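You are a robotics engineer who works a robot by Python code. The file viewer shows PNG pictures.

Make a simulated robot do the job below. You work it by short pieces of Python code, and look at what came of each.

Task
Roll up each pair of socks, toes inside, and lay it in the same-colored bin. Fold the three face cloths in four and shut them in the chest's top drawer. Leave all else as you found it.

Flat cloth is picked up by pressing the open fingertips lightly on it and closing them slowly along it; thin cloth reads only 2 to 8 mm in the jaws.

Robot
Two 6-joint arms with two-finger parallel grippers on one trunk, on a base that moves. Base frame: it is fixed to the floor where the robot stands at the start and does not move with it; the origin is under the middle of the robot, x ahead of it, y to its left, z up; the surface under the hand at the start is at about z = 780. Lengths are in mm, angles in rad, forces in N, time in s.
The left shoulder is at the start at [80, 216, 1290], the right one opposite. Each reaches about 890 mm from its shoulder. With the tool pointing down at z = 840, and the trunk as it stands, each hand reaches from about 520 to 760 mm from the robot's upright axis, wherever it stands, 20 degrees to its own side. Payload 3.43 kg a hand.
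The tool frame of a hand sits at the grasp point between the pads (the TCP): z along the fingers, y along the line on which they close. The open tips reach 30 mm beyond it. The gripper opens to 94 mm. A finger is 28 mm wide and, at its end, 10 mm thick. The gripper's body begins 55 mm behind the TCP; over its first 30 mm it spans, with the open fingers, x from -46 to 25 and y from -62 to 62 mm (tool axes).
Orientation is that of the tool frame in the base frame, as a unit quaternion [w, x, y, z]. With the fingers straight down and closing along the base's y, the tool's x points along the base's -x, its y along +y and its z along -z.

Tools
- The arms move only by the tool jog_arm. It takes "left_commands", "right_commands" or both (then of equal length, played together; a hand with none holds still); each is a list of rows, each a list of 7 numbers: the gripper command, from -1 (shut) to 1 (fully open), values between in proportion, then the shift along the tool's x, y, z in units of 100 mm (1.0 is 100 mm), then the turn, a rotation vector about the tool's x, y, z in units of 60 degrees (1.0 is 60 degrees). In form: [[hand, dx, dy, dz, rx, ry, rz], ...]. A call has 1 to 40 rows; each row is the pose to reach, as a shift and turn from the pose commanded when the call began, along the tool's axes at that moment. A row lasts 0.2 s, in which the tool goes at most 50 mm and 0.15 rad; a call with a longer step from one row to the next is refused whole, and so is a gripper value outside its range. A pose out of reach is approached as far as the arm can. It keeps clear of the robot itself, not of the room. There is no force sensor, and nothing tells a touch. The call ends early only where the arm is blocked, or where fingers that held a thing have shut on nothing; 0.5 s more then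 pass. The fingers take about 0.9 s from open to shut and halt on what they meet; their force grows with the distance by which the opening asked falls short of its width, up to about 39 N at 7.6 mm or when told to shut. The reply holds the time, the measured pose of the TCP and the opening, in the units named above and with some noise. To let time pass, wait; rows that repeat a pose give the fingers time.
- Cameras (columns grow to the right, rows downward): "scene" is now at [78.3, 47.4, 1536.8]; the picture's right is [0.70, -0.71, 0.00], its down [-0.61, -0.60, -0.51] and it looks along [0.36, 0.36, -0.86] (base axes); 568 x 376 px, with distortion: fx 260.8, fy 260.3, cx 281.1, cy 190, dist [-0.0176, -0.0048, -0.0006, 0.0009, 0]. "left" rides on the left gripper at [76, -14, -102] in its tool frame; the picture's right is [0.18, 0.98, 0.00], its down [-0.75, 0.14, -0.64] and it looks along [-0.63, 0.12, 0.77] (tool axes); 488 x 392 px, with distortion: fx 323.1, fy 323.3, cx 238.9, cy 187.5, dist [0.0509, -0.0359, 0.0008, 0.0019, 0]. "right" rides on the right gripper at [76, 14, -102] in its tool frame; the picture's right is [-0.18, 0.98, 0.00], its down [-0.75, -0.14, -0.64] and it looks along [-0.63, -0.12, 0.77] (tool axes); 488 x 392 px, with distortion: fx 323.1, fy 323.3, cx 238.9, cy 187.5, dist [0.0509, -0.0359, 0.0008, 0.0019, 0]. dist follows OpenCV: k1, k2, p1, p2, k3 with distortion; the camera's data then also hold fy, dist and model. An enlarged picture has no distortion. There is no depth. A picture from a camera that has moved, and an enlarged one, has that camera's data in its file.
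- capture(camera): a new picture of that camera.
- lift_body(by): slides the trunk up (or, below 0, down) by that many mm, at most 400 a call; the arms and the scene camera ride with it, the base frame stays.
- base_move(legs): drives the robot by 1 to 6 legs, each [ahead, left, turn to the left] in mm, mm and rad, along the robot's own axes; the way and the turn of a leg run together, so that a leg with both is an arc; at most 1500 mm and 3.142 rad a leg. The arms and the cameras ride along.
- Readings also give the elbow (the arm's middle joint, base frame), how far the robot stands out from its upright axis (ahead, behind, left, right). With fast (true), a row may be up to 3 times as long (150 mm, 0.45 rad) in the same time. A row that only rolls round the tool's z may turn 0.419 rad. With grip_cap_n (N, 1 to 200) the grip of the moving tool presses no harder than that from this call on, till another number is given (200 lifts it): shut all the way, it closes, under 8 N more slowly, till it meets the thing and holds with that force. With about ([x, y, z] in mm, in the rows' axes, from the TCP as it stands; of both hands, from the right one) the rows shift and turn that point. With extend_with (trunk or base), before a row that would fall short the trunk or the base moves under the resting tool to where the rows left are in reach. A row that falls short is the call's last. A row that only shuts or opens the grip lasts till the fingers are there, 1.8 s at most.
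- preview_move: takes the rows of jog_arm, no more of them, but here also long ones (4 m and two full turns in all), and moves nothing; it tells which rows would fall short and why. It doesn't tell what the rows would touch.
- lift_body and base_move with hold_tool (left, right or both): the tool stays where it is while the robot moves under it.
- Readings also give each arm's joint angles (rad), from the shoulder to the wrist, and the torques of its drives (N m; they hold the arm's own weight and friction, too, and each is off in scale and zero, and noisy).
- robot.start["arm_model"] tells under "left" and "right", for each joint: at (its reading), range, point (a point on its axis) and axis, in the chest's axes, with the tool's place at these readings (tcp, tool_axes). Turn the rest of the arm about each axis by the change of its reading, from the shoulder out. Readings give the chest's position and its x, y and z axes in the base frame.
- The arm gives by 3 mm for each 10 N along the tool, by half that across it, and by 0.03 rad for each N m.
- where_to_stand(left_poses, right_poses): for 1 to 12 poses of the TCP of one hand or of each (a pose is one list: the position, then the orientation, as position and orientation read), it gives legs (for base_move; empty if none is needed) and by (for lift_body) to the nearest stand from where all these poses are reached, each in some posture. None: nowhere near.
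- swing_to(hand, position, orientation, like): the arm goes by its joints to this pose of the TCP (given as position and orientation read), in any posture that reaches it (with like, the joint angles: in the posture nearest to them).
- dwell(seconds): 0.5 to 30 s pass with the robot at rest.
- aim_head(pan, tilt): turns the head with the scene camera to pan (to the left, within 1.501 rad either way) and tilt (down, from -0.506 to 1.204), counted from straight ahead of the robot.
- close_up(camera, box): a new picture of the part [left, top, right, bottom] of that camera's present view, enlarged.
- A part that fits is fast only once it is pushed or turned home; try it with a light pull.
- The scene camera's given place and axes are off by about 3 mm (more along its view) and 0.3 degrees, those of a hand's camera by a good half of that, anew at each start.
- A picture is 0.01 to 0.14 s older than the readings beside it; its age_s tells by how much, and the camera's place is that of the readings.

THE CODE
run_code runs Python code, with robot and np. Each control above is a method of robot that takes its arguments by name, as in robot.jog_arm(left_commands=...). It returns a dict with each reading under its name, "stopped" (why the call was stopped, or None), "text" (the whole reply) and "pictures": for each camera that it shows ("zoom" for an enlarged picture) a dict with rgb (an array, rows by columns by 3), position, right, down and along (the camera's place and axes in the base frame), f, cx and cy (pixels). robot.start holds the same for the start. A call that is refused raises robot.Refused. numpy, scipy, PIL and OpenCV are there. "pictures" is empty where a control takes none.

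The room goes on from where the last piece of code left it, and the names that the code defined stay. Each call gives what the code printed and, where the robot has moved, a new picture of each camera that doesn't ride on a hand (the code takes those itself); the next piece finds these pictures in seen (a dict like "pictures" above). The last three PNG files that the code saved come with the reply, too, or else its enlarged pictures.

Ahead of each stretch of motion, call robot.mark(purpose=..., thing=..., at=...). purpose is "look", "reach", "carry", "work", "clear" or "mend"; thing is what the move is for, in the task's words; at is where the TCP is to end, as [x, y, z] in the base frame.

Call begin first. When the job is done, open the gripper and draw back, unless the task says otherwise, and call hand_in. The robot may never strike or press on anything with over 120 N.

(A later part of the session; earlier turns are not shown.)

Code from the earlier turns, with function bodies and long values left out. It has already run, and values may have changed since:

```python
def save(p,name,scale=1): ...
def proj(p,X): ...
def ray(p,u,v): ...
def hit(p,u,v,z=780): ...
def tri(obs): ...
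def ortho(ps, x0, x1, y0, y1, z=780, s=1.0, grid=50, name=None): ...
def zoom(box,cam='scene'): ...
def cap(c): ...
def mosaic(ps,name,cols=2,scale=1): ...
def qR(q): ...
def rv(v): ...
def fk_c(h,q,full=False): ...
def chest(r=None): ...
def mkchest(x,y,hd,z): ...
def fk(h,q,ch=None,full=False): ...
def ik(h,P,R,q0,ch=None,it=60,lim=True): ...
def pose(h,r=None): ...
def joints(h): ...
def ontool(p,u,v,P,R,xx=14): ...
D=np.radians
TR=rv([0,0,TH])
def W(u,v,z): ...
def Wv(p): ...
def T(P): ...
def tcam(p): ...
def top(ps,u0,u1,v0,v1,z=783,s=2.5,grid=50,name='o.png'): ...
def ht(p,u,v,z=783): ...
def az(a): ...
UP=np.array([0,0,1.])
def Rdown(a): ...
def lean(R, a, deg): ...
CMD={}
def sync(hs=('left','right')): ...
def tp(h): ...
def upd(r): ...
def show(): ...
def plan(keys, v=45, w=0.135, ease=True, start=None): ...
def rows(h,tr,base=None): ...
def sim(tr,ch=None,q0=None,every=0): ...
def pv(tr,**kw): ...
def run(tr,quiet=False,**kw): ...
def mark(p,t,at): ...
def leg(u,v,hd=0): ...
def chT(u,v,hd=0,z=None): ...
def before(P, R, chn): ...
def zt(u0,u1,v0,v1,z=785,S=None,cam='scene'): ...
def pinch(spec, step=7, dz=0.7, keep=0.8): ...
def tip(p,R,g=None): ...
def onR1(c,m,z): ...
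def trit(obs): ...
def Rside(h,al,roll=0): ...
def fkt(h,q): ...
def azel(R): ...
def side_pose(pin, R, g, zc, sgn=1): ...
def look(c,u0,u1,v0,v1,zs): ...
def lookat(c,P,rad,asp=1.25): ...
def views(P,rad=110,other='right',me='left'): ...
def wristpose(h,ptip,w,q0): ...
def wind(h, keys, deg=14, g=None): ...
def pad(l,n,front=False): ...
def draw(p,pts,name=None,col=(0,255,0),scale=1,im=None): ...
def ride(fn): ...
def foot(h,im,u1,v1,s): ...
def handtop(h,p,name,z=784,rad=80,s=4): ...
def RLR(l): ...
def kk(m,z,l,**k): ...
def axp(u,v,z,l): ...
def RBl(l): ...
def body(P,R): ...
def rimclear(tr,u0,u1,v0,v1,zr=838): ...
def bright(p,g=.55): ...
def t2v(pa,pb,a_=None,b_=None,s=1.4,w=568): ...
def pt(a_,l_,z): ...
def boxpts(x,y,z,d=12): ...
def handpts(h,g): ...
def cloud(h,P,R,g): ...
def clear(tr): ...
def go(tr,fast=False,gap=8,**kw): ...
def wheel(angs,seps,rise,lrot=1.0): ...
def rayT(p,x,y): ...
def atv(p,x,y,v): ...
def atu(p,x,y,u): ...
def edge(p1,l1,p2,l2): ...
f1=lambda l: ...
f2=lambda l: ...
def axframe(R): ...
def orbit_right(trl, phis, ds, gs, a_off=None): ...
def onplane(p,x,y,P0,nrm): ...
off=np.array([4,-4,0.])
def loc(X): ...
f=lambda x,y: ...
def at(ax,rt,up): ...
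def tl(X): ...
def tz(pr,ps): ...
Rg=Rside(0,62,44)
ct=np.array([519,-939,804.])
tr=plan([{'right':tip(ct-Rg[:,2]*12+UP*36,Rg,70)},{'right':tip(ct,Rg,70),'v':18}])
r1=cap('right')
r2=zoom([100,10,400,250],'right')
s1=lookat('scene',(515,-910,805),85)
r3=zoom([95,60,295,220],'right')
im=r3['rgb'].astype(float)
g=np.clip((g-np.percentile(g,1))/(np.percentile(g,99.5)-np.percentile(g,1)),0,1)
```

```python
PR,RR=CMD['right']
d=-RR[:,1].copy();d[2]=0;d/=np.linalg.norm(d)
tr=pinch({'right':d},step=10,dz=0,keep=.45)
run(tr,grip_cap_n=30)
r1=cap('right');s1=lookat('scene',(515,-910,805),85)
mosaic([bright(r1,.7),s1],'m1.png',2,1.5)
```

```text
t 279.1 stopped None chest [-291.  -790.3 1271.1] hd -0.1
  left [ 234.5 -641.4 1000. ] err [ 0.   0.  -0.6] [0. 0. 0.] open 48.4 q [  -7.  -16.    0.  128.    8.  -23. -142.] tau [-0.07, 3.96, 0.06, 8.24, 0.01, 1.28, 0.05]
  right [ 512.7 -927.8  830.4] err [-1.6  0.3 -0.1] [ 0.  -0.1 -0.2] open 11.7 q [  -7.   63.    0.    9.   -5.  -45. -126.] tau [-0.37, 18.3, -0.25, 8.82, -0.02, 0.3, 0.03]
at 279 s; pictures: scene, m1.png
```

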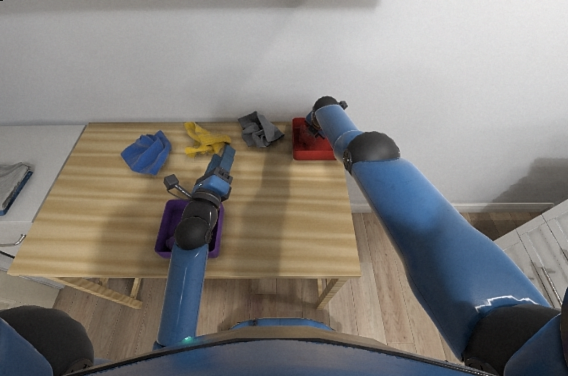

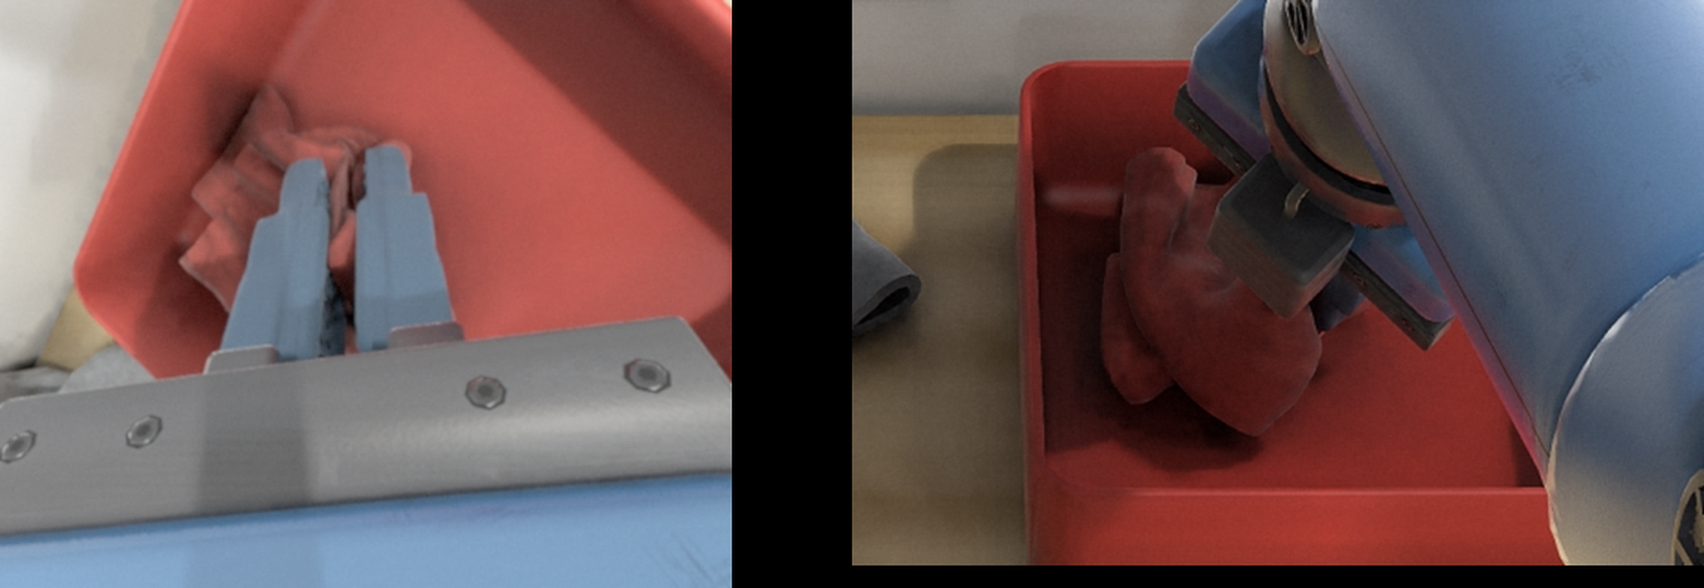

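```python
PR,RR=CMD['right']
Pt=np.array([385,-830,1105.]);Rt=Rside(28,30,62)
tr=plan([{'right':(PR+np.array([-14,-4,60]),RR,0),'v':30},{'right':(PR+np.array([-30,0,170]),Rside(2,52,46),0)},{'right':(Pt,Rt,0)}])
mark('mend','red socks',Pt)
if go(tr): sync(['right'])
a,b,c=views((400,-810,1040),130,'left','right');mosaic([a,bright(b,.6),bright(c,.6),bright(cap('left'),.6)],'m1.png',2,1.4)
```

```text
right 11 rows; worst 1617.4 min [ -13.   31.    0.    2.    1.   76. -127.] max [ -7.  94.   0. 115. 164. 115.  53.] end [-12.  31.   0. 115. 164.  87.  53.] elbow zmin 980
hand gap min 170 at row 10 lowest {'right': 805}
every row is in reach
t 281.9 stopped None chest [-290.8 -790.3 1270.3] hd -0.1
  left [ 234.7 -641.5  999.8] err [ 0.2 -0.  -0.8] [-0.1  0.1  0. ] open 48.4 q [  -7.  -16.    0.  128.    8.  -23. -142.] tau [-0.07, 4.16, 0.05, 8.52, 0.0, 1.22, 0.07]
  right [ 385.3 -829.7 1103.6] err [ 0.3  0.3 -1.4] [-0.1  0.1 -0.1] open 10.9 q [ -12.   32.    0.  110.   14.  -83. -128.] tau [0.54, 13.7, -0.22, 8.81, 0.36, 0.89, -0.03]
at 283 s; pictures: scene, m1.png
```

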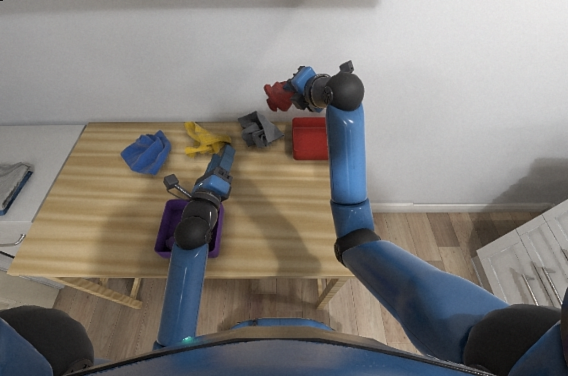

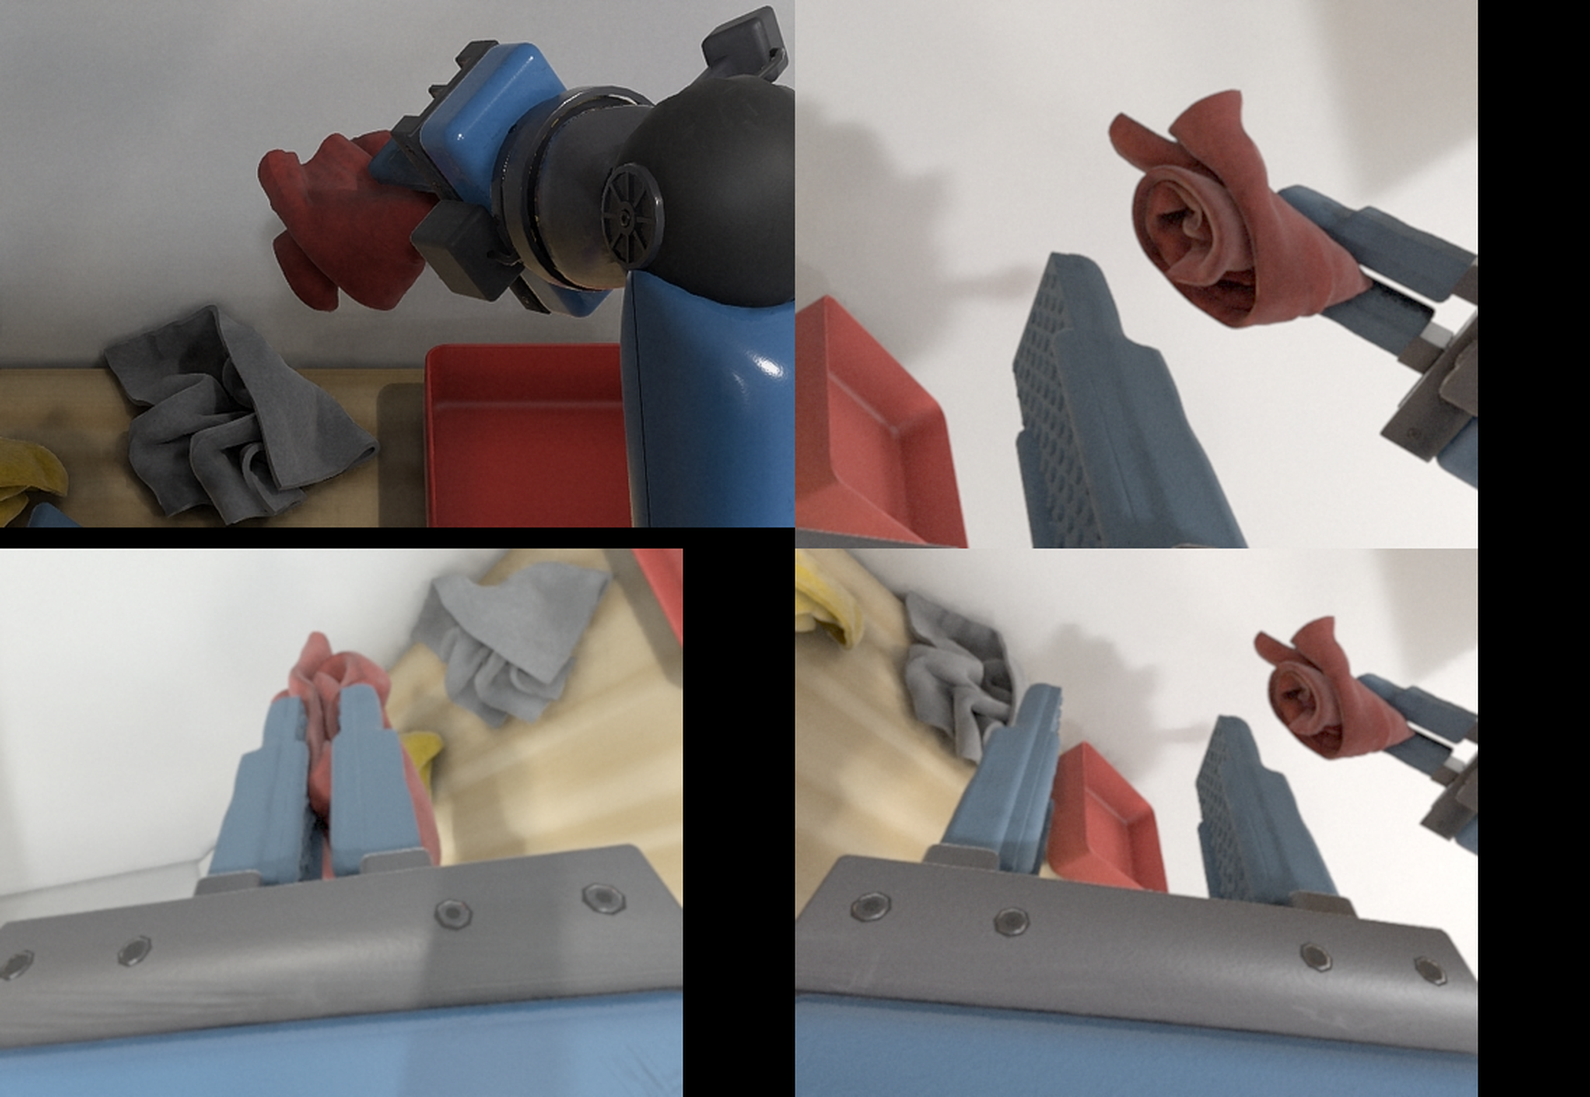

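```python
l3=zoom([315,35,450,160],'left');im=l3['rgb'].astype(float);g=im[...,0];g=np.clip(g/170,0,1)**.7
l4=zoom([330,70,400,150],'left');g2=np.clip(l4['rgb'][...,0]/170,0,1)**.6
mosaic([(np.dstack([g,g,g])*255).astype(np.uint8),(np.dstack([g2,g2,g2])*255).astype(np.uint8)],'m1.png',2,2.2);print(l3['rgb'].shape,l4['rgb'].shape)
```

```text
(392, 488, 3) (392, 488, 3)
at 286 s; pictures: none, as the robot has not moved
```

View m1.png

```text
The path m1.png is not an absolute path, it should start with `/`. Maybe you meant /m1.png?
```

```python
mosaic([(np.dstack([g,g,g])*255).astype(np.uint8),(np.dstack([g2,g2,g2])*255).astype(np.uint8)],'m2.png',2,1.7)
```

```text
at 286 s; pictures: m2.png
```

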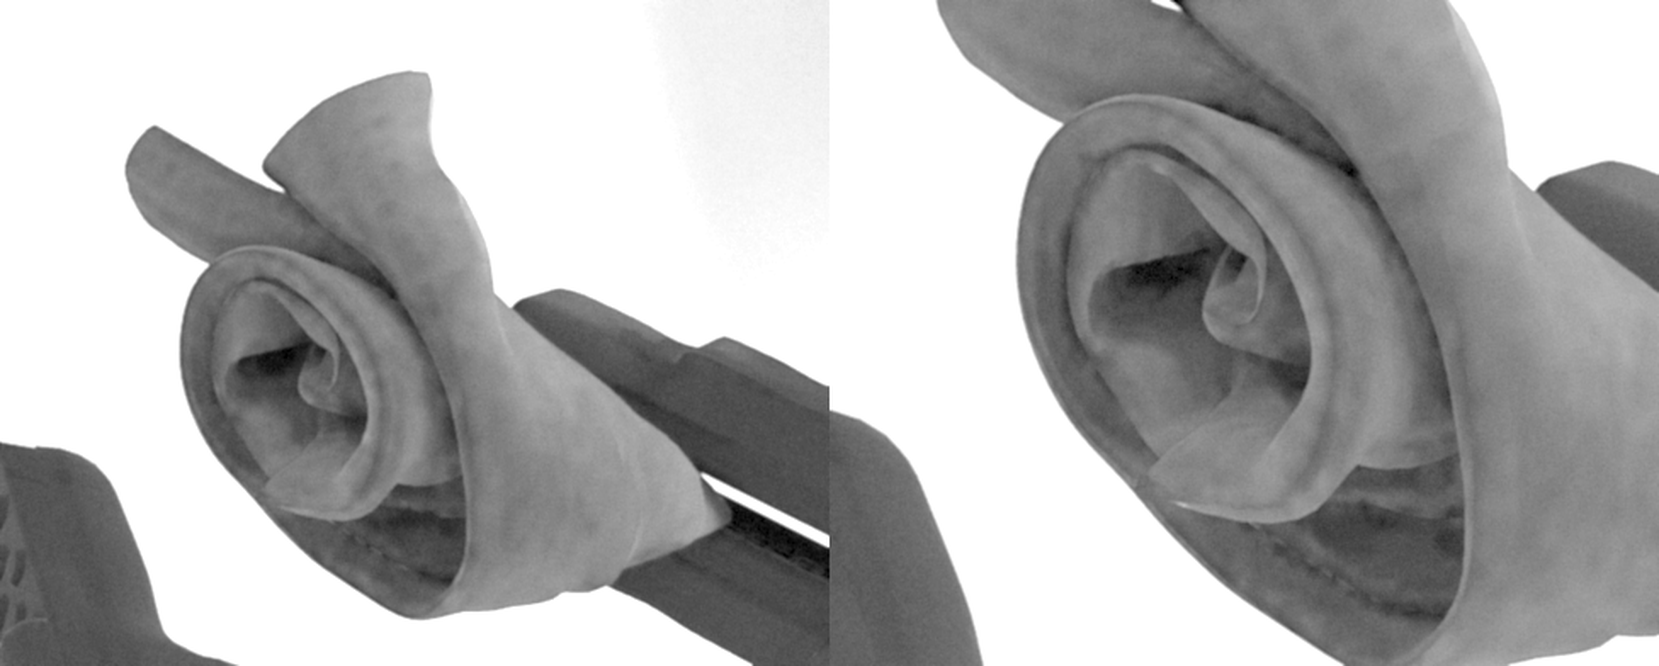

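```python
PR,RR=CMD['right']
a=lookat('scene',(395,-790,1075),60);ac=dict(a);ac['position']=a['position']+TR@np.array([4,-4,0.])
rc=cap('right');rz=zoom([150,40,350,240],'right')
im=draw(ac,[PR+RR[:,2]*30+RR[:,0]*k+RR[:,1]*j for k in(-14,14) for j in(-16,16)]+[PR+RR[:,2]*30-RR[:,0]*k for k in (40,60,80,100)])
im2=draw(l3,[PR+RR[:,2]*30+RR[:,0]*k+RR[:,1]*j for k in(-14,14) for j in(-16,16)]+[PR+RR[:,2]*30-RR[:,0]*k for k in (40,60,80,100)])
mosaic([im,im2],'m2.png',2,1.6);print(im.shape,RR.T@TR.T@l3['along'],RR.T@TR.T@a['along'])
```

```text
(377, 568, 3) [0.7 0.6 0.4] [-0.   0.6  0.8]
at 290 s; pictures: m2.png
```

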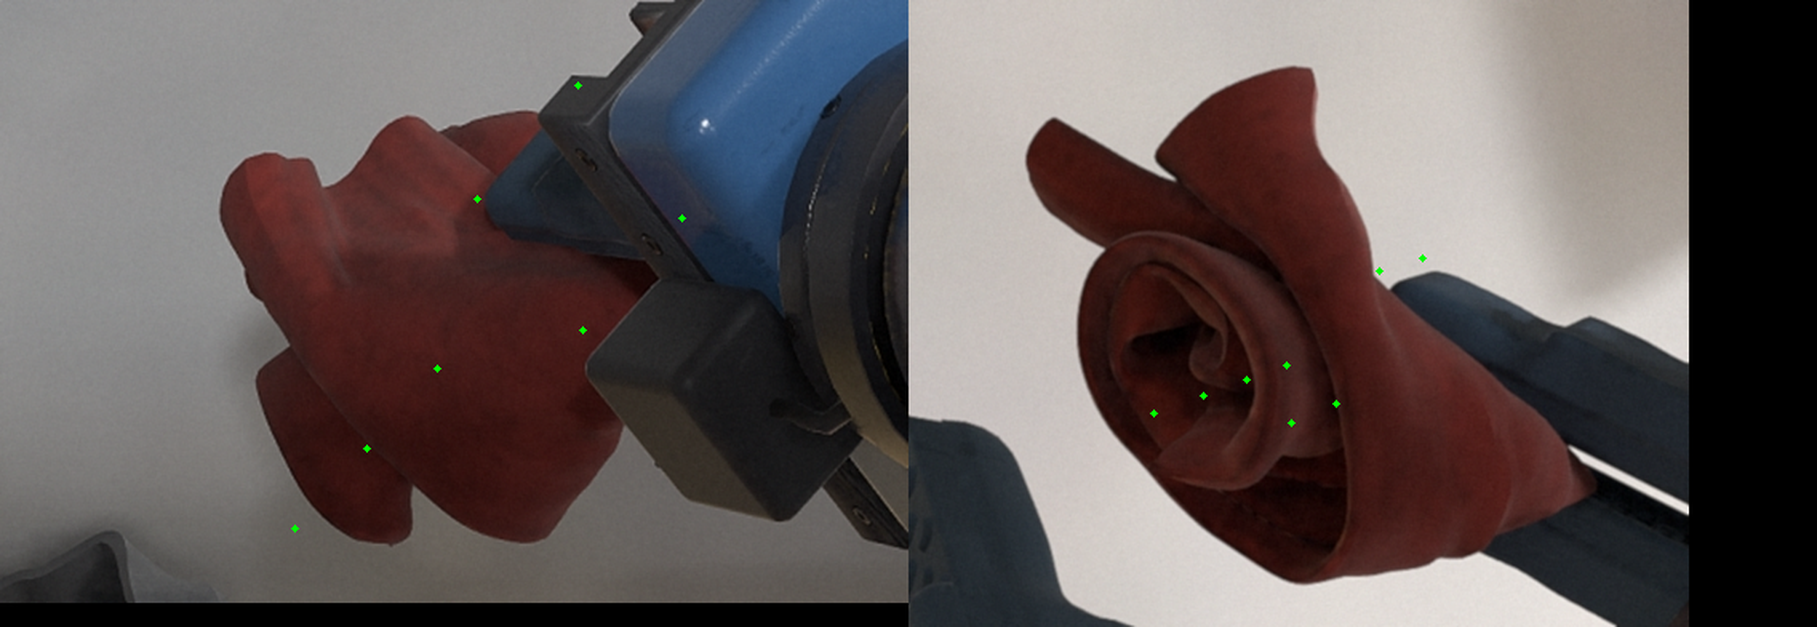

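```python
def tt(pl,ps):
    X,e=trit([(l3,(pl[0]-909)/1.6,pl[1]/1.6),(ac,ps[0]/1.6,ps[1]/1.6)]);return (RR.T@(X-PR)).round(),e[0]
for nm,pl,pss in [('cuffB top',(1310,68),[(310,160),(265,155)]),('cuffB low',(1157,157),[(222,205),(240,170)]),('cuffA',(1028,160),[(252,290),(222,205),(450,128)]),('cuffA2',(1052,118),[(247,270),(450,128),(530,113)]),
                  ('ring top',(1150,232),[(290,348),(257,378)]),('ring left',(1078,330),[(257,378),(290,470)]),('ring bot',(1240,488),[(400,542),(350,535)]),('loop bot',(1305,582),[(540,540),(480,532)]),('loop side',(1345,430),[(400,475),(350,420)])]:
    print(nm,[tt(pl,p) for p in pss])
mosaic([bright(rz,.7)],'m2.png',1,1.6)
```

```text
cuffB top [(array([-27., -40.,  55.]), np.float64(3.7)), (array([-33., -44.,  54.]), np.float64(0.4))]
cuffB low [(array([-41., -30.,  71.]), np.float64(7.8)), (array([-33., -30.,  74.]), np.float64(9.0))]
cuffA [(array([-42., -14.,  93.]), np.float64(1.9)), (array([-35., -20.,  97.]), np.float64(9.8)), (array([ 17.,   0., 118.]), np.float64(0.3))]
cuffA2 [(array([-41., -20.,  92.]), np.float64(0.3)), (array([ 16.,  -6., 115.]), np.float64(4.3)), (array([ 33.,   2., 121.]), np.float64(8.9))]
ring top [(array([-51., -13.,  61.]), np.float64(0.4)), (array([-61., -15.,  57.]), np.float64(0.3))]
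ring left [(array([-61.,  -3.,  63.]), np.float64(9.4)), (array([-67.,   3.,  59.]), np.float64(0.8))]
ring bot [(array([-69.,  14.,  20.]), np.float64(0.3)), (array([-76.,   8.,  19.]), np.float64(3.3))]
loop bot [(array([-52.,  28.,   5.]), np.float64(0.4)), (array([-61.,  22.,   5.]), np.float64(3.9))]
loop side [(array([-63.,   0.,  11.]), np.float64(1.0)), (array([-64.,  -7.,  12.]), np.float64(5.5))]
at 290 s; pictures: m2.png
```

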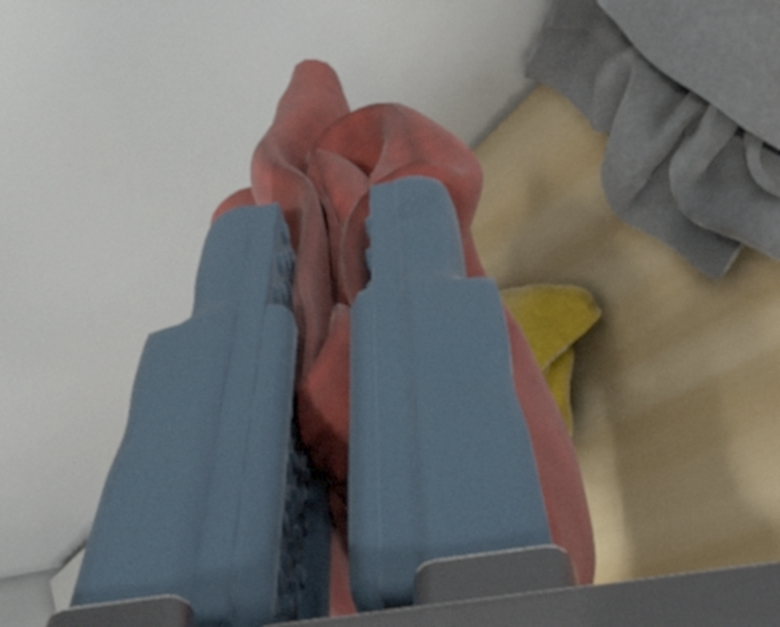

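```python
PR,RR=CMD['right'];xR,yR,zR=RR.T
Bd=-.55*yR+.835*zR;Bd/=np.linalg.norm(Bd);Nm=np.cross(Bd,xR);Nm*=np.sign(Nm@(-yR))
def xsm(x,s,m): return PR+xR*x+Bd*s+Nm*m
ob=D(38);fL=np.cos(ob)*xR-np.sin(ob)*Bd;xL=-np.sin(ob)*xR-np.cos(ob)*Bd
RLg=np.stack([xL,np.cross(fL,xL),fL],1);print(azel(RLg),RLg[:,1],Nm)
pre=tip(xsm(-14,54,-5)-fL*62,RLg,42)
PL,RL=CMD['left']
mids=[(np.array([255,-630,1020.]),Rside(-32,-3,-120),46),(np.array([320,-650,1045.]),Rside(-62,-10,-200),44)]
tr=plan([{'left':mids[0]},{'left':mids[1]},{'left':pre}],w=.14);sim(tr,every=4);clear(tr);pv(tr);print(pre[0])
```

```text
(np.float64(-88.0), np.float64(-19.0)) [ 0.3 -0.3 -0.9] [-0.3  0.3  0.9]
left 0 [ 234.7 -640.2 1001.5] [  -6.  -15.    0.  129.   13.  -25. -143.] 0.0 elbow [-270.6 -568.8  911.2]
left 4 [ 240.5 -633.  1009.2] [   3.  -12.    0.  129.   42.  -37. -137.] 0.0 elbow [-251.  -577.2  908.4]
left 8 [ 251.2 -630.2 1017.4] [   9.   -8.    0.  124.   62.  -45. -122.] 0.0 elbow [-224.1 -577.1  906.5]
left 12 [ 265.8 -631.7 1026. ] [ 13.  -1.   0. 119.  71. -58. -97.] 0.0 elbow [-181.3 -568.   907.5]
left 16 [ 288.8 -638.8 1035.1] [ 15.   8.   0. 109.  81. -68. -72.] 0.0 elbow [-127.9 -553.3  916.4]
left 20 [ 318.  -649.3 1044.4] [ 14.  16.   0.  95.  94. -73. -53.] 0.0 elbow [ -79.7 -543.6  932. ]
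left 24 [ 356.6 -666.9 1053.6] [ 11.  29.   0.  76. 100. -83. -31.] 0.0 elbow [  -7.5 -534.5  970.8]
left 28 [ 407.1 -694.2 1062.8] [  7.  48.   0.  38. 107. -94. -21.] 0.0 elbow [  82.5 -538.2 1057.5]
left 30 rows; worst 0.0 min [  -6.  -15.    0.   28.   13.  -97. -143.] max [ 15.  53.   0. 129. 108. -25. -21.] end [  7.  53.   0.  28. 108. -97. -22.] elbow zmin 906
hand gap min 78 at row 29 lowest {'left': 925}
every row is in reach
[ 413.9 -697.9 1064. ]
at 292 s; pictures: scene
```

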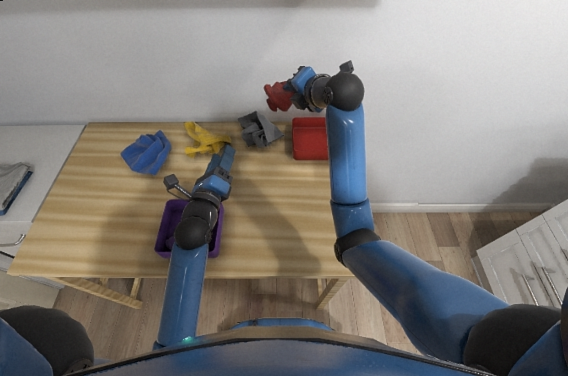

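```python
PR0=CMD['right'][0];PR=PR0+np.array([-70,-10,-30.])
pre=tip(xsm(-14,54,-5)-fL*62,RLg,42)
mids=[(np.array([250,-635,1010.]),Rside(-32,-3,-120),46),(np.array([292,-660,1022.]),Rside(-62,-10,-200),44)]
tr=plan([{'left':mids[0],'right':(PR0+(PR-PR0)*.45,RR,0)},{'left':mids[1],'right':(PR0+(PR-PR0)*.9,RR,0)},{'left':pre,'right':(PR,RR,0)}],w=.14)
mark('mend','red socks',pre[0])
if go(tr): sync(['left'])
l1=cap('left');l3=zoom([110,0,410,240],'left');a=lookat('scene',xsm(-20,50,-5),70)
pts=[xsm(-14,54,-5)+RLg[:,1]*21*sg+RLg[:,0]*k for sg in(1,-1) for k in(-14,0,14)]
mosaic([draw(bright(l1,.6),pts),draw(bright(l3,.6),pts),draw(a,[p-off for p in pts])],'m2.png',2,1.5)
```

```text
left 30 rows; worst 0.0 min [  -6.  -15.    0.   59.   13.  -93. -143.] max [ 14.  34.   0. 129. 109. -25. -11.] end [  6.  34.   0.  59. 109. -93. -11.] elbow zmin 906
right 30 rows; worst 0.0 min [ -13.   20.    0.  110.   13.  -85. -128.] max [ -12.   31.    0.  123.   14.  -83. -127.] end [ -13.   20.    0.  123.   13.  -85. -127.] elbow zmin 943
hand gap min 78 at row 29 lowest {'left': 911, 'right': 1035}
every row is in reach
t 298.5 stopped None chest [-290.8 -790.3 1270.3] hd -0.1
  left [ 343.7 -707.7 1033.1] err [-0.2  0.2 -0.9] [-0.1  0.3 -0.2] open 42.1 q [  6.  34.   0.  59. 109. -93. -11.] tau [-0.24, 18.41, 0.02, 7.6, 1.04, 0.23, 0.13]
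  right [ 316.  -839.8 1073.7] err [ 0.7 -0.2  0.1] [ 0.   0.  -0.1] open 10.9 q [ -13.   20.    0.  123.   13.  -85. -127.] tau [0.18, 11.02, -0.11, 8.38, 0.27, 0.87, 0.03]
at 299 s; pictures: scene, m2.png
```

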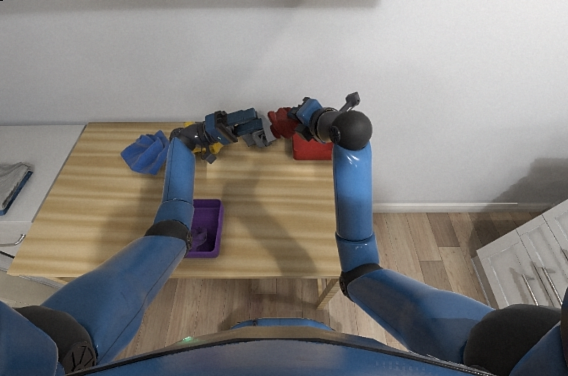

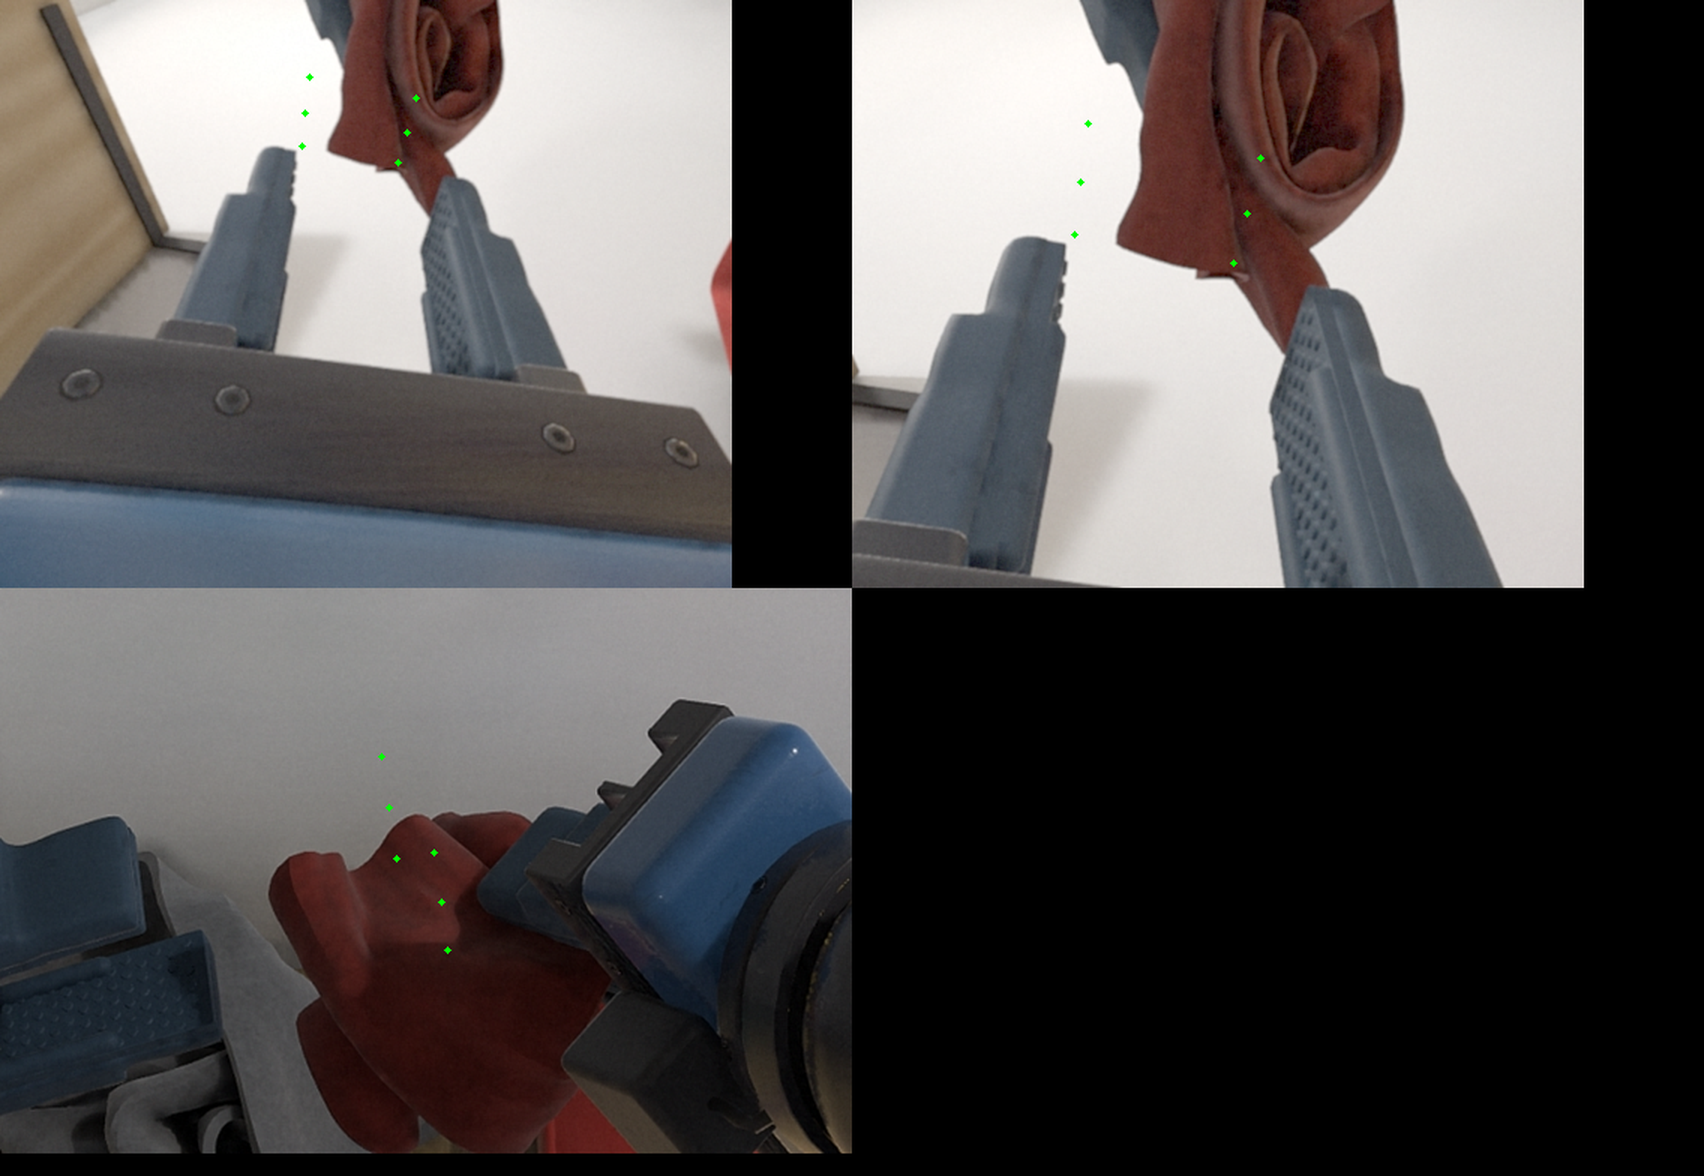

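```python
def toxsm(X): d=X-PR;return np.array([d@xR,d@Bd,d@Nm]).round()
f=lambda x,y:((x-852)/1.5,y/1.5)
for nm,p in dict(top=(1117,243),low=(1243,272),low2=(1197,277),heeledge=(1218,170),Aup=(1285,352),Aheel=(1325,283),ringend=(1310,245),ringtop=(1235,160)).items():
    print(nm,[toxsm(onplane(l3,*f(*p),PR+xR*k,xR)) for k in (-60,-40,-20,0)])
ac=dict(a);ac['position']=a['position']+TR@np.array([4,-4,0.])
for nm,p,s_ in [('top',(1117,243),(300,853)),('low',(1243,272),(270,890)),('low2',(1197,277),(415,815))]:
    X,e=trit([(l3,*f(*p)),(ac,s_[0]/1.5,(s_[1]-588)/1.5)]);print(nm,toxsm(X),e)
```

```text
top [array([-60.,  78.,   6.]), array([-40.,  73.,   5.]), array([-20.,  69.,   5.]), array([-0., 64.,  5.])]
low [array([-60.,  79., -19.]), array([-40.,  75., -23.]), array([-20.,  70., -26.]), array([  0.,  66., -30.])]
low2 [array([-60.,  82., -10.]), array([-40.,  77., -13.]), array([-20.,  73., -15.]), array([  0.,  69., -18.])]
heeledge [array([-60.,  61., -11.]), array([-40.,  54., -14.]), array([-20.,  47., -17.]), array([  0.,  40., -19.])]
Aup [array([-60.,  93., -30.]), array([-40.,  90., -35.]), array([-20.,  88., -40.]), array([ -0.,  85., -45.])]
Aheel [array([-60.,  78., -36.]), array([-40.,  74., -41.]), array([-20.,  69., -47.]), array([  0.,  65., -53.])]
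ringend [array([-60.,  72., -32.]), array([-40.,  66., -37.]), array([-20.,  61., -42.]), array([  0.,  55., -47.])]
ringtop [array([-60.,  58., -14.]), array([-40.,  51., -17.]), array([-20.,  44., -20.]), array([  0.,  37., -23.])]
top [-33.  72.   5.] [0. 0.]
low [-42.  80. -18.] [6.6 6.6]
low2 [ -3.  70. -17.] [0.2 0.2]
at 299 s; pictures: none, as the robot has not moved
```

```python
tr=plan([{'left':tip(xsm(-30,86,-6),RLg,42),'v':22},{'left':tip(xsm(-19,70,-6),RLg,42),'v':10},{'left':tip(xsm(-14,56,-5),RLg,42),'v':8}])
mark('mend','red socks',tr['left'][-1][0]);go(tr,gap=3)
l1=cap('left');l3=zoom([110,0,410,240],'left');a=lookat('scene',xsm(-20,50,-5),70);rz=zoom([130,40,380,240],'right')
mosaic([bright(l1,.6),bright(l3,.6),a,bright(rz,.7)],'m2.png',2,1.4)
```

```text
left 7 rows; worst 0.0 min [  0.  33.   0.  57. 108. -92. -12.] max [  6.  36.   0.  63. 109. -86. -10.] end [  0.  33.   0.  63. 108. -86. -10.] elbow zmin 989
hand gap min 24 at row 6 lowest {'left': 925}
every row is in reach
t 300.2 stopped None chest [-290.8 -790.3 1270.3] hd -0.1
  left [ 348.  -765.2 1052.9] err [ 0.2  0.1 -0.9] [ 0.1 -0.3  0.5] open 42.5 q [  1.  33.   0.  63. 108. -86. -10.] tau [-0.74, 18.59, -0.06, 7.85, 1.32, 0.08, 0.08]
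  right [ 315.8 -840.  1074. ] err [ 0.6 -0.3  0.4] [ 0.   0.  -0.1] open 10.9 q [ -13.   20.    0.  123.   13.  -85. -127.] tau [-0.48, 10.93, -0.27, 8.28, 0.41, 0.79, 0.02]
at 300 s; pictures: scene, m2.png
```

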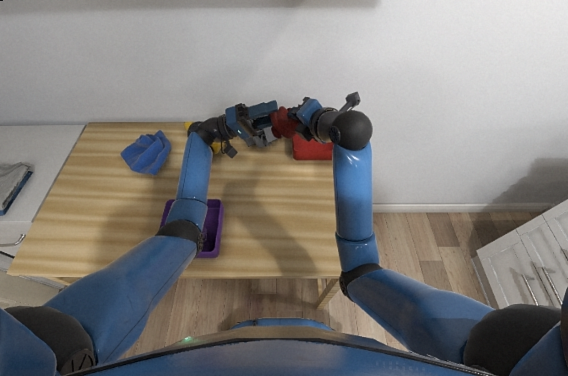

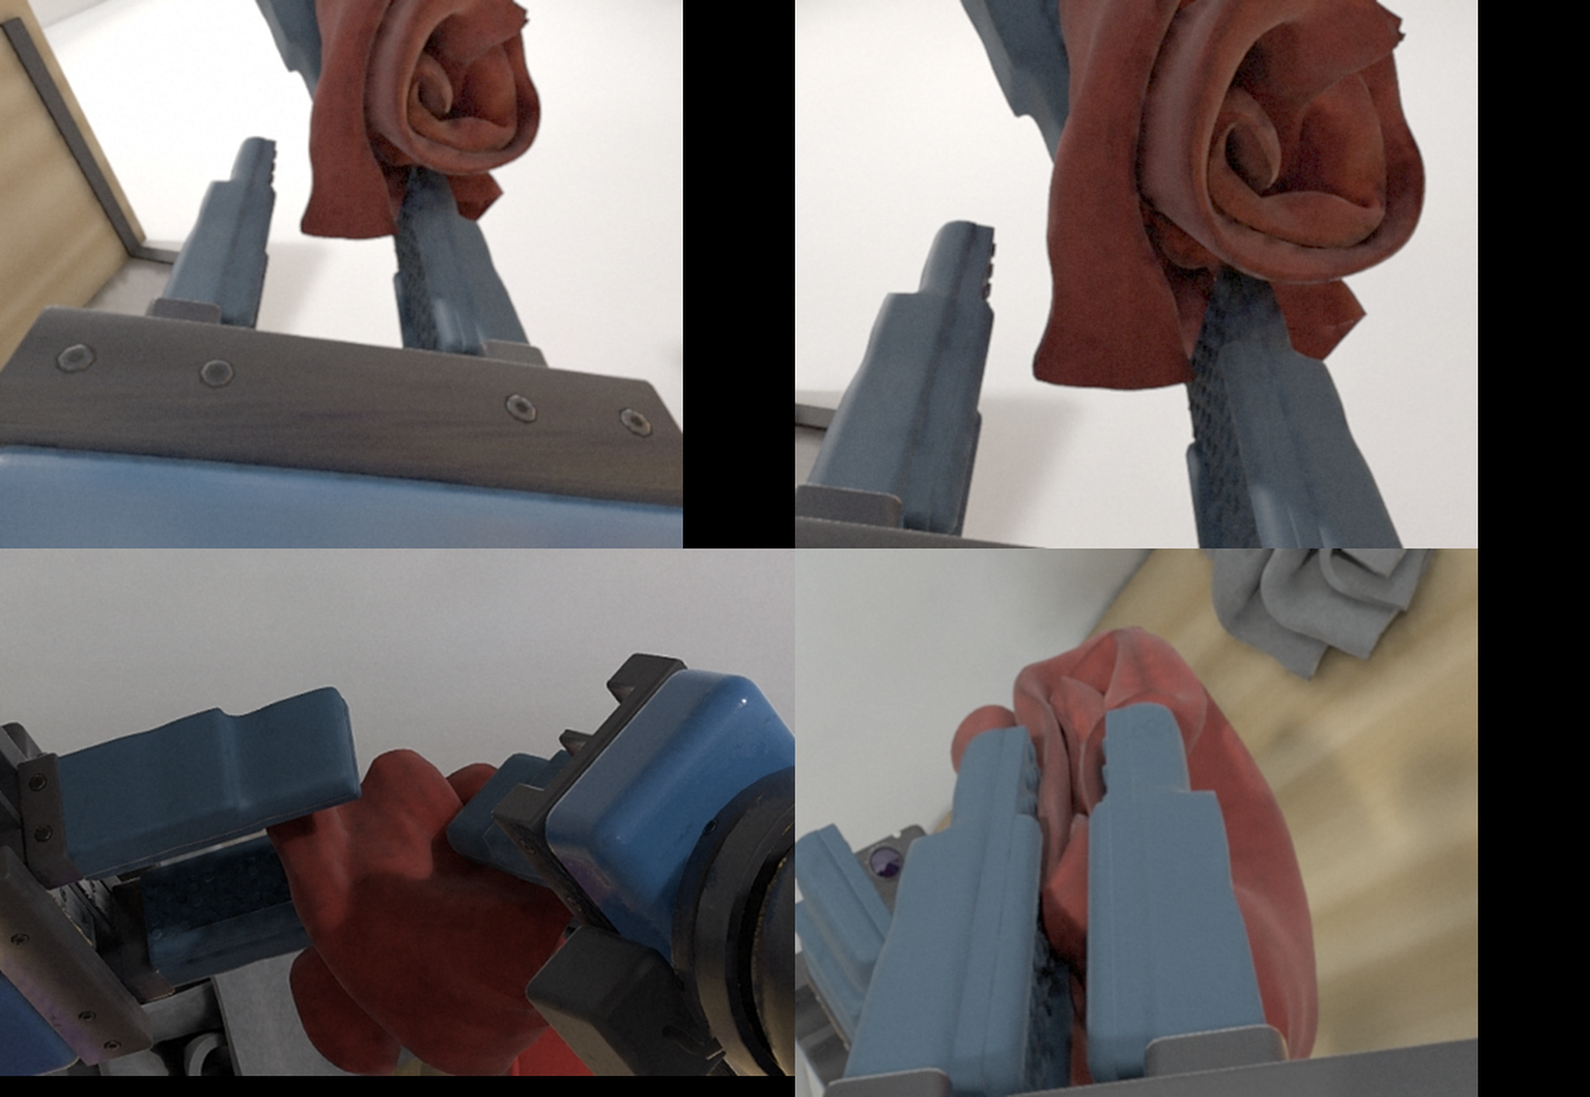

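```python
k=tip(xsm(-14,56,-10),RLg,0);P0=CMD['left'][0]
run({'left':[(P0+(k[0]-P0)*f_,RLg,g) for f_,g in [(.3,32),(.6,20),(1,8),(1,0),(1,0),(1,0)]]},grip_cap_n=25)
rz0=zoom([130,40,380,240],'right')
PRc=CMD['right'][0]
run({'right':[(PRc,RR,0)]*2},grip_cap_n=2)
pull=.25*xR-.25*yR+.935*zR;pull/=np.linalg.norm(pull)
mark('mend','red socks',k[0]+pull*15)
run({'left':[(k[0]+pull*d,RLg,0) for d in (3,7,11,15)]})
l3=cap('left');a=lookat('scene',xsm(-20,40,-5),70);rz=zoom([130,40,380,240],'right')
mosaic([bright(l3,.6),a,bright(rz0,.7),bright(rz,.7)],'m2.png',2,1.4)
```

```text
t 302.7 stopped None chest [-290.7 -790.2 1270.3] hd -0.1
  left [ 350.1 -766.3 1049.6] err [0.9 0.4 0.3] [-0.  -0.3  0.1] open 5.1 q [  0.  34.   0.  62. 109. -86. -11.] tau [-0.47, 18.13, -0.02, 7.45, 1.12, 0.11, 0.09]
  right [ 316.  -839.9 1073.6] err [ 0.8 -0.3  0. ] [ 0.   0.  -0.1] open 10.9 q [ -13.   20.    0.  123.   13.  -85. -127.] tau [-0.57, 11.35, -0.17, 8.39, 0.41, 0.9, 0.06]
t 304.0 stopped None chest [-290.8 -790.2 1270.3] hd -0.1
  left [ 350.  -766.4 1049.5] err [0.8 0.4 0.2] [-0.  -0.3  0.1] open 5.1 q [  0.  34.   0.  62. 109. -86. -11.] tau [-0.41, 18.3, 0.04, 7.59, 1.13, 0.13, 0.1]
  right [ 316.2 -839.6 1073.9] err [0.9 0.1 0.3] [ 0.2 -0.3 -0.2] open 14.0 q [ -13.   20.    0.  123.   13.  -84. -127.] tau [0.31, 10.76, -0.22, 8.92, 0.29, 0.95, 0.0]
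t 305.2 stopped None chest [-290.6 -790.4 1270.3] hd -0.1
  left [ 363.7 -761.2 1046.1] err [ 0.8  0.  -0.5] [-0.1 -0.4  0. ] open 5.1 q [  1.  37.   0.  56. 109. -88. -14.] tau [0.23, 19.14, 0.05, 7.64, 1.07, 0.19, 0.09]
  right [ 316.4 -839.6 1073.6] err [1.1 0.1 0. ] [ 0.3 -0.3 -0.2] open 14.0 q [ -13.   20.    0.  123.   13.  -84. -127.] tau [-0.01, 11.21, -0.07, 8.43, 0.21, 0.85, 0.03]
at 306 s; pictures: scene, m2.png
```

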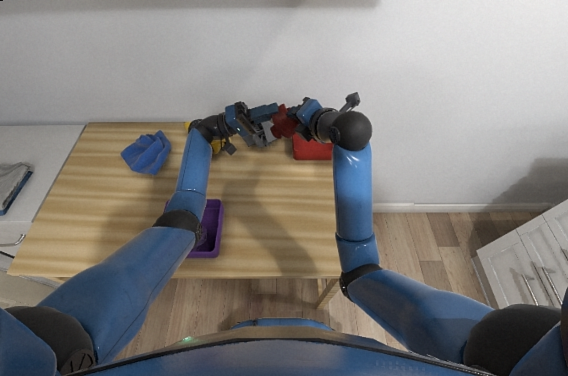

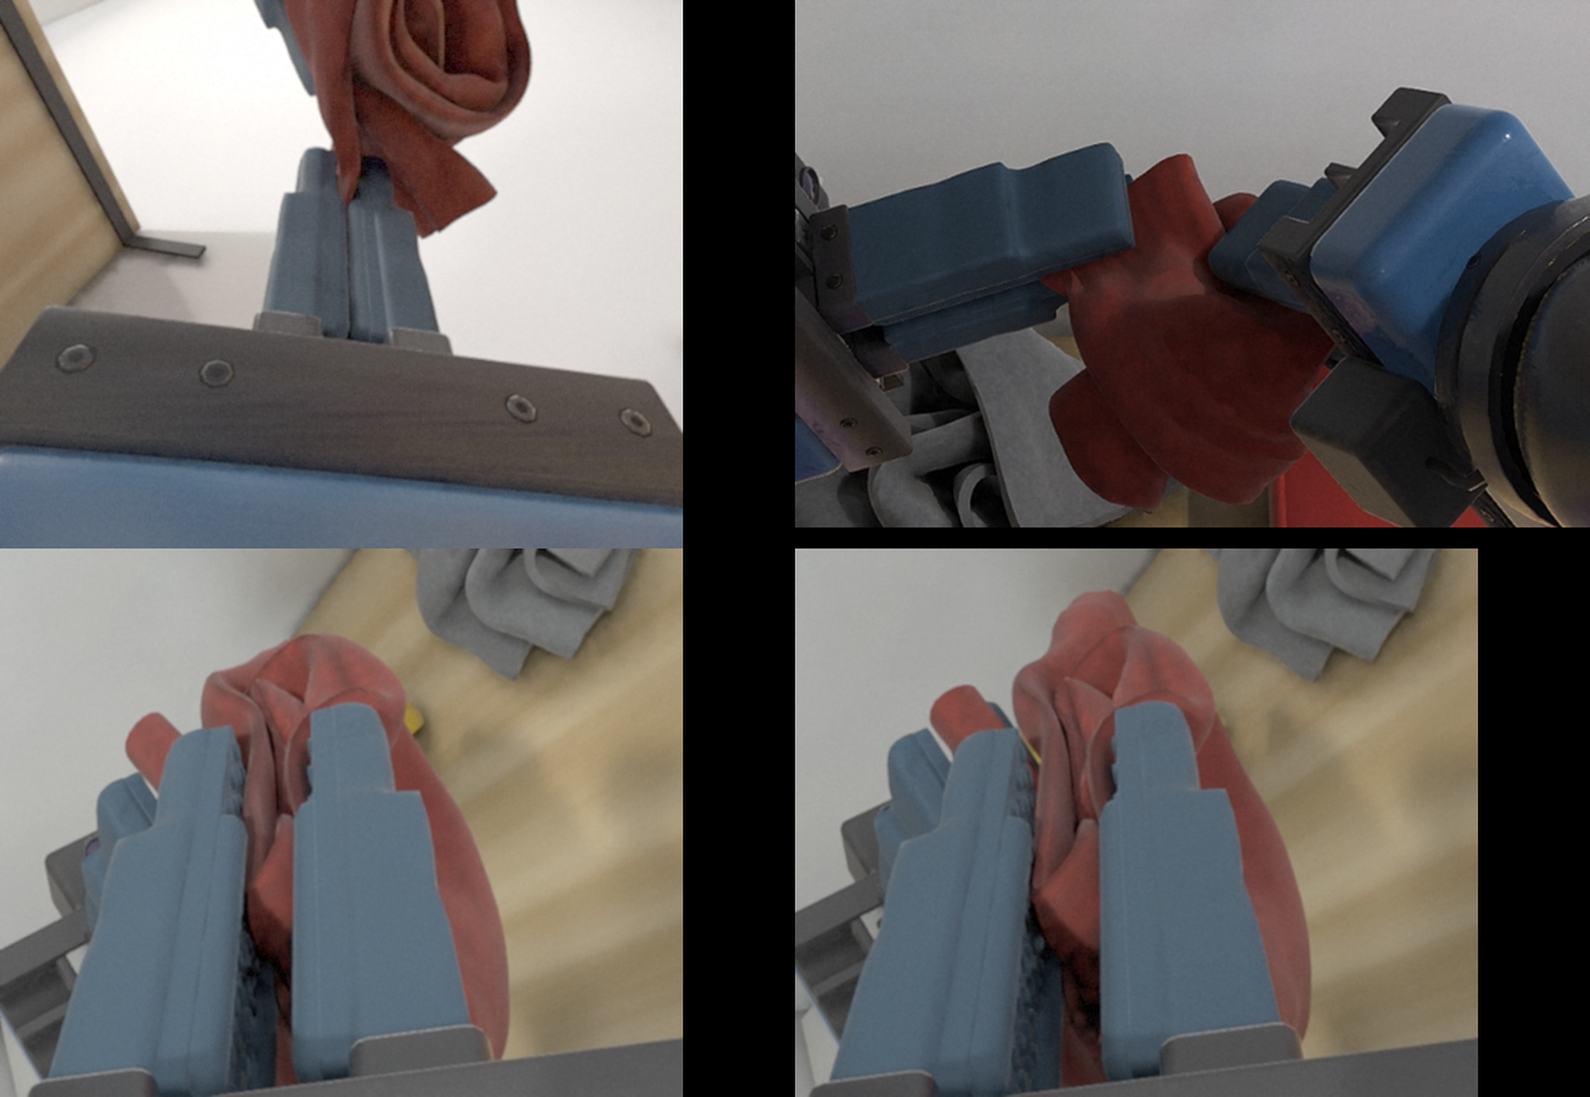

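```python
run({'left':[(k[0]+pull*d,RLg,0) for d in (18,22,26,29)]})
l3=cap('left');a2=lookat('scene',xsm(-20,40,-5),70);rz2=zoom([130,40,380,240],'right')
mosaic([bright(l3,.6),a2,bright(rz,.7),bright(rz2,.7)],'m2.png',2,1.4)
```

```text
t 309.8 stopped None chest [-290.6 -790.4 1270.3] hd -0.1
  left [ 376.3 -756.3 1044.4] err [ 0.6 -0.2  0.2] [-0.1 -0.4  0. ] open 5.1 q [  1.  40.   0.  50. 109. -89. -16.] tau [0.32, 19.14, 0.04, 7.66, 1.1, 0.17, 0.14]
  right [ 316.5 -839.5 1073.5] err [ 1.3  0.1 -0.1] [ 0.3 -0.3 -0.2] open 14.0 q [ -13.   20.    0.  123.   13.  -84. -127.] tau [0.33, 11.19, 0.08, 8.51, 0.27, 0.8, 0.0]
at 310 s; pictures: scene, m2.png
```

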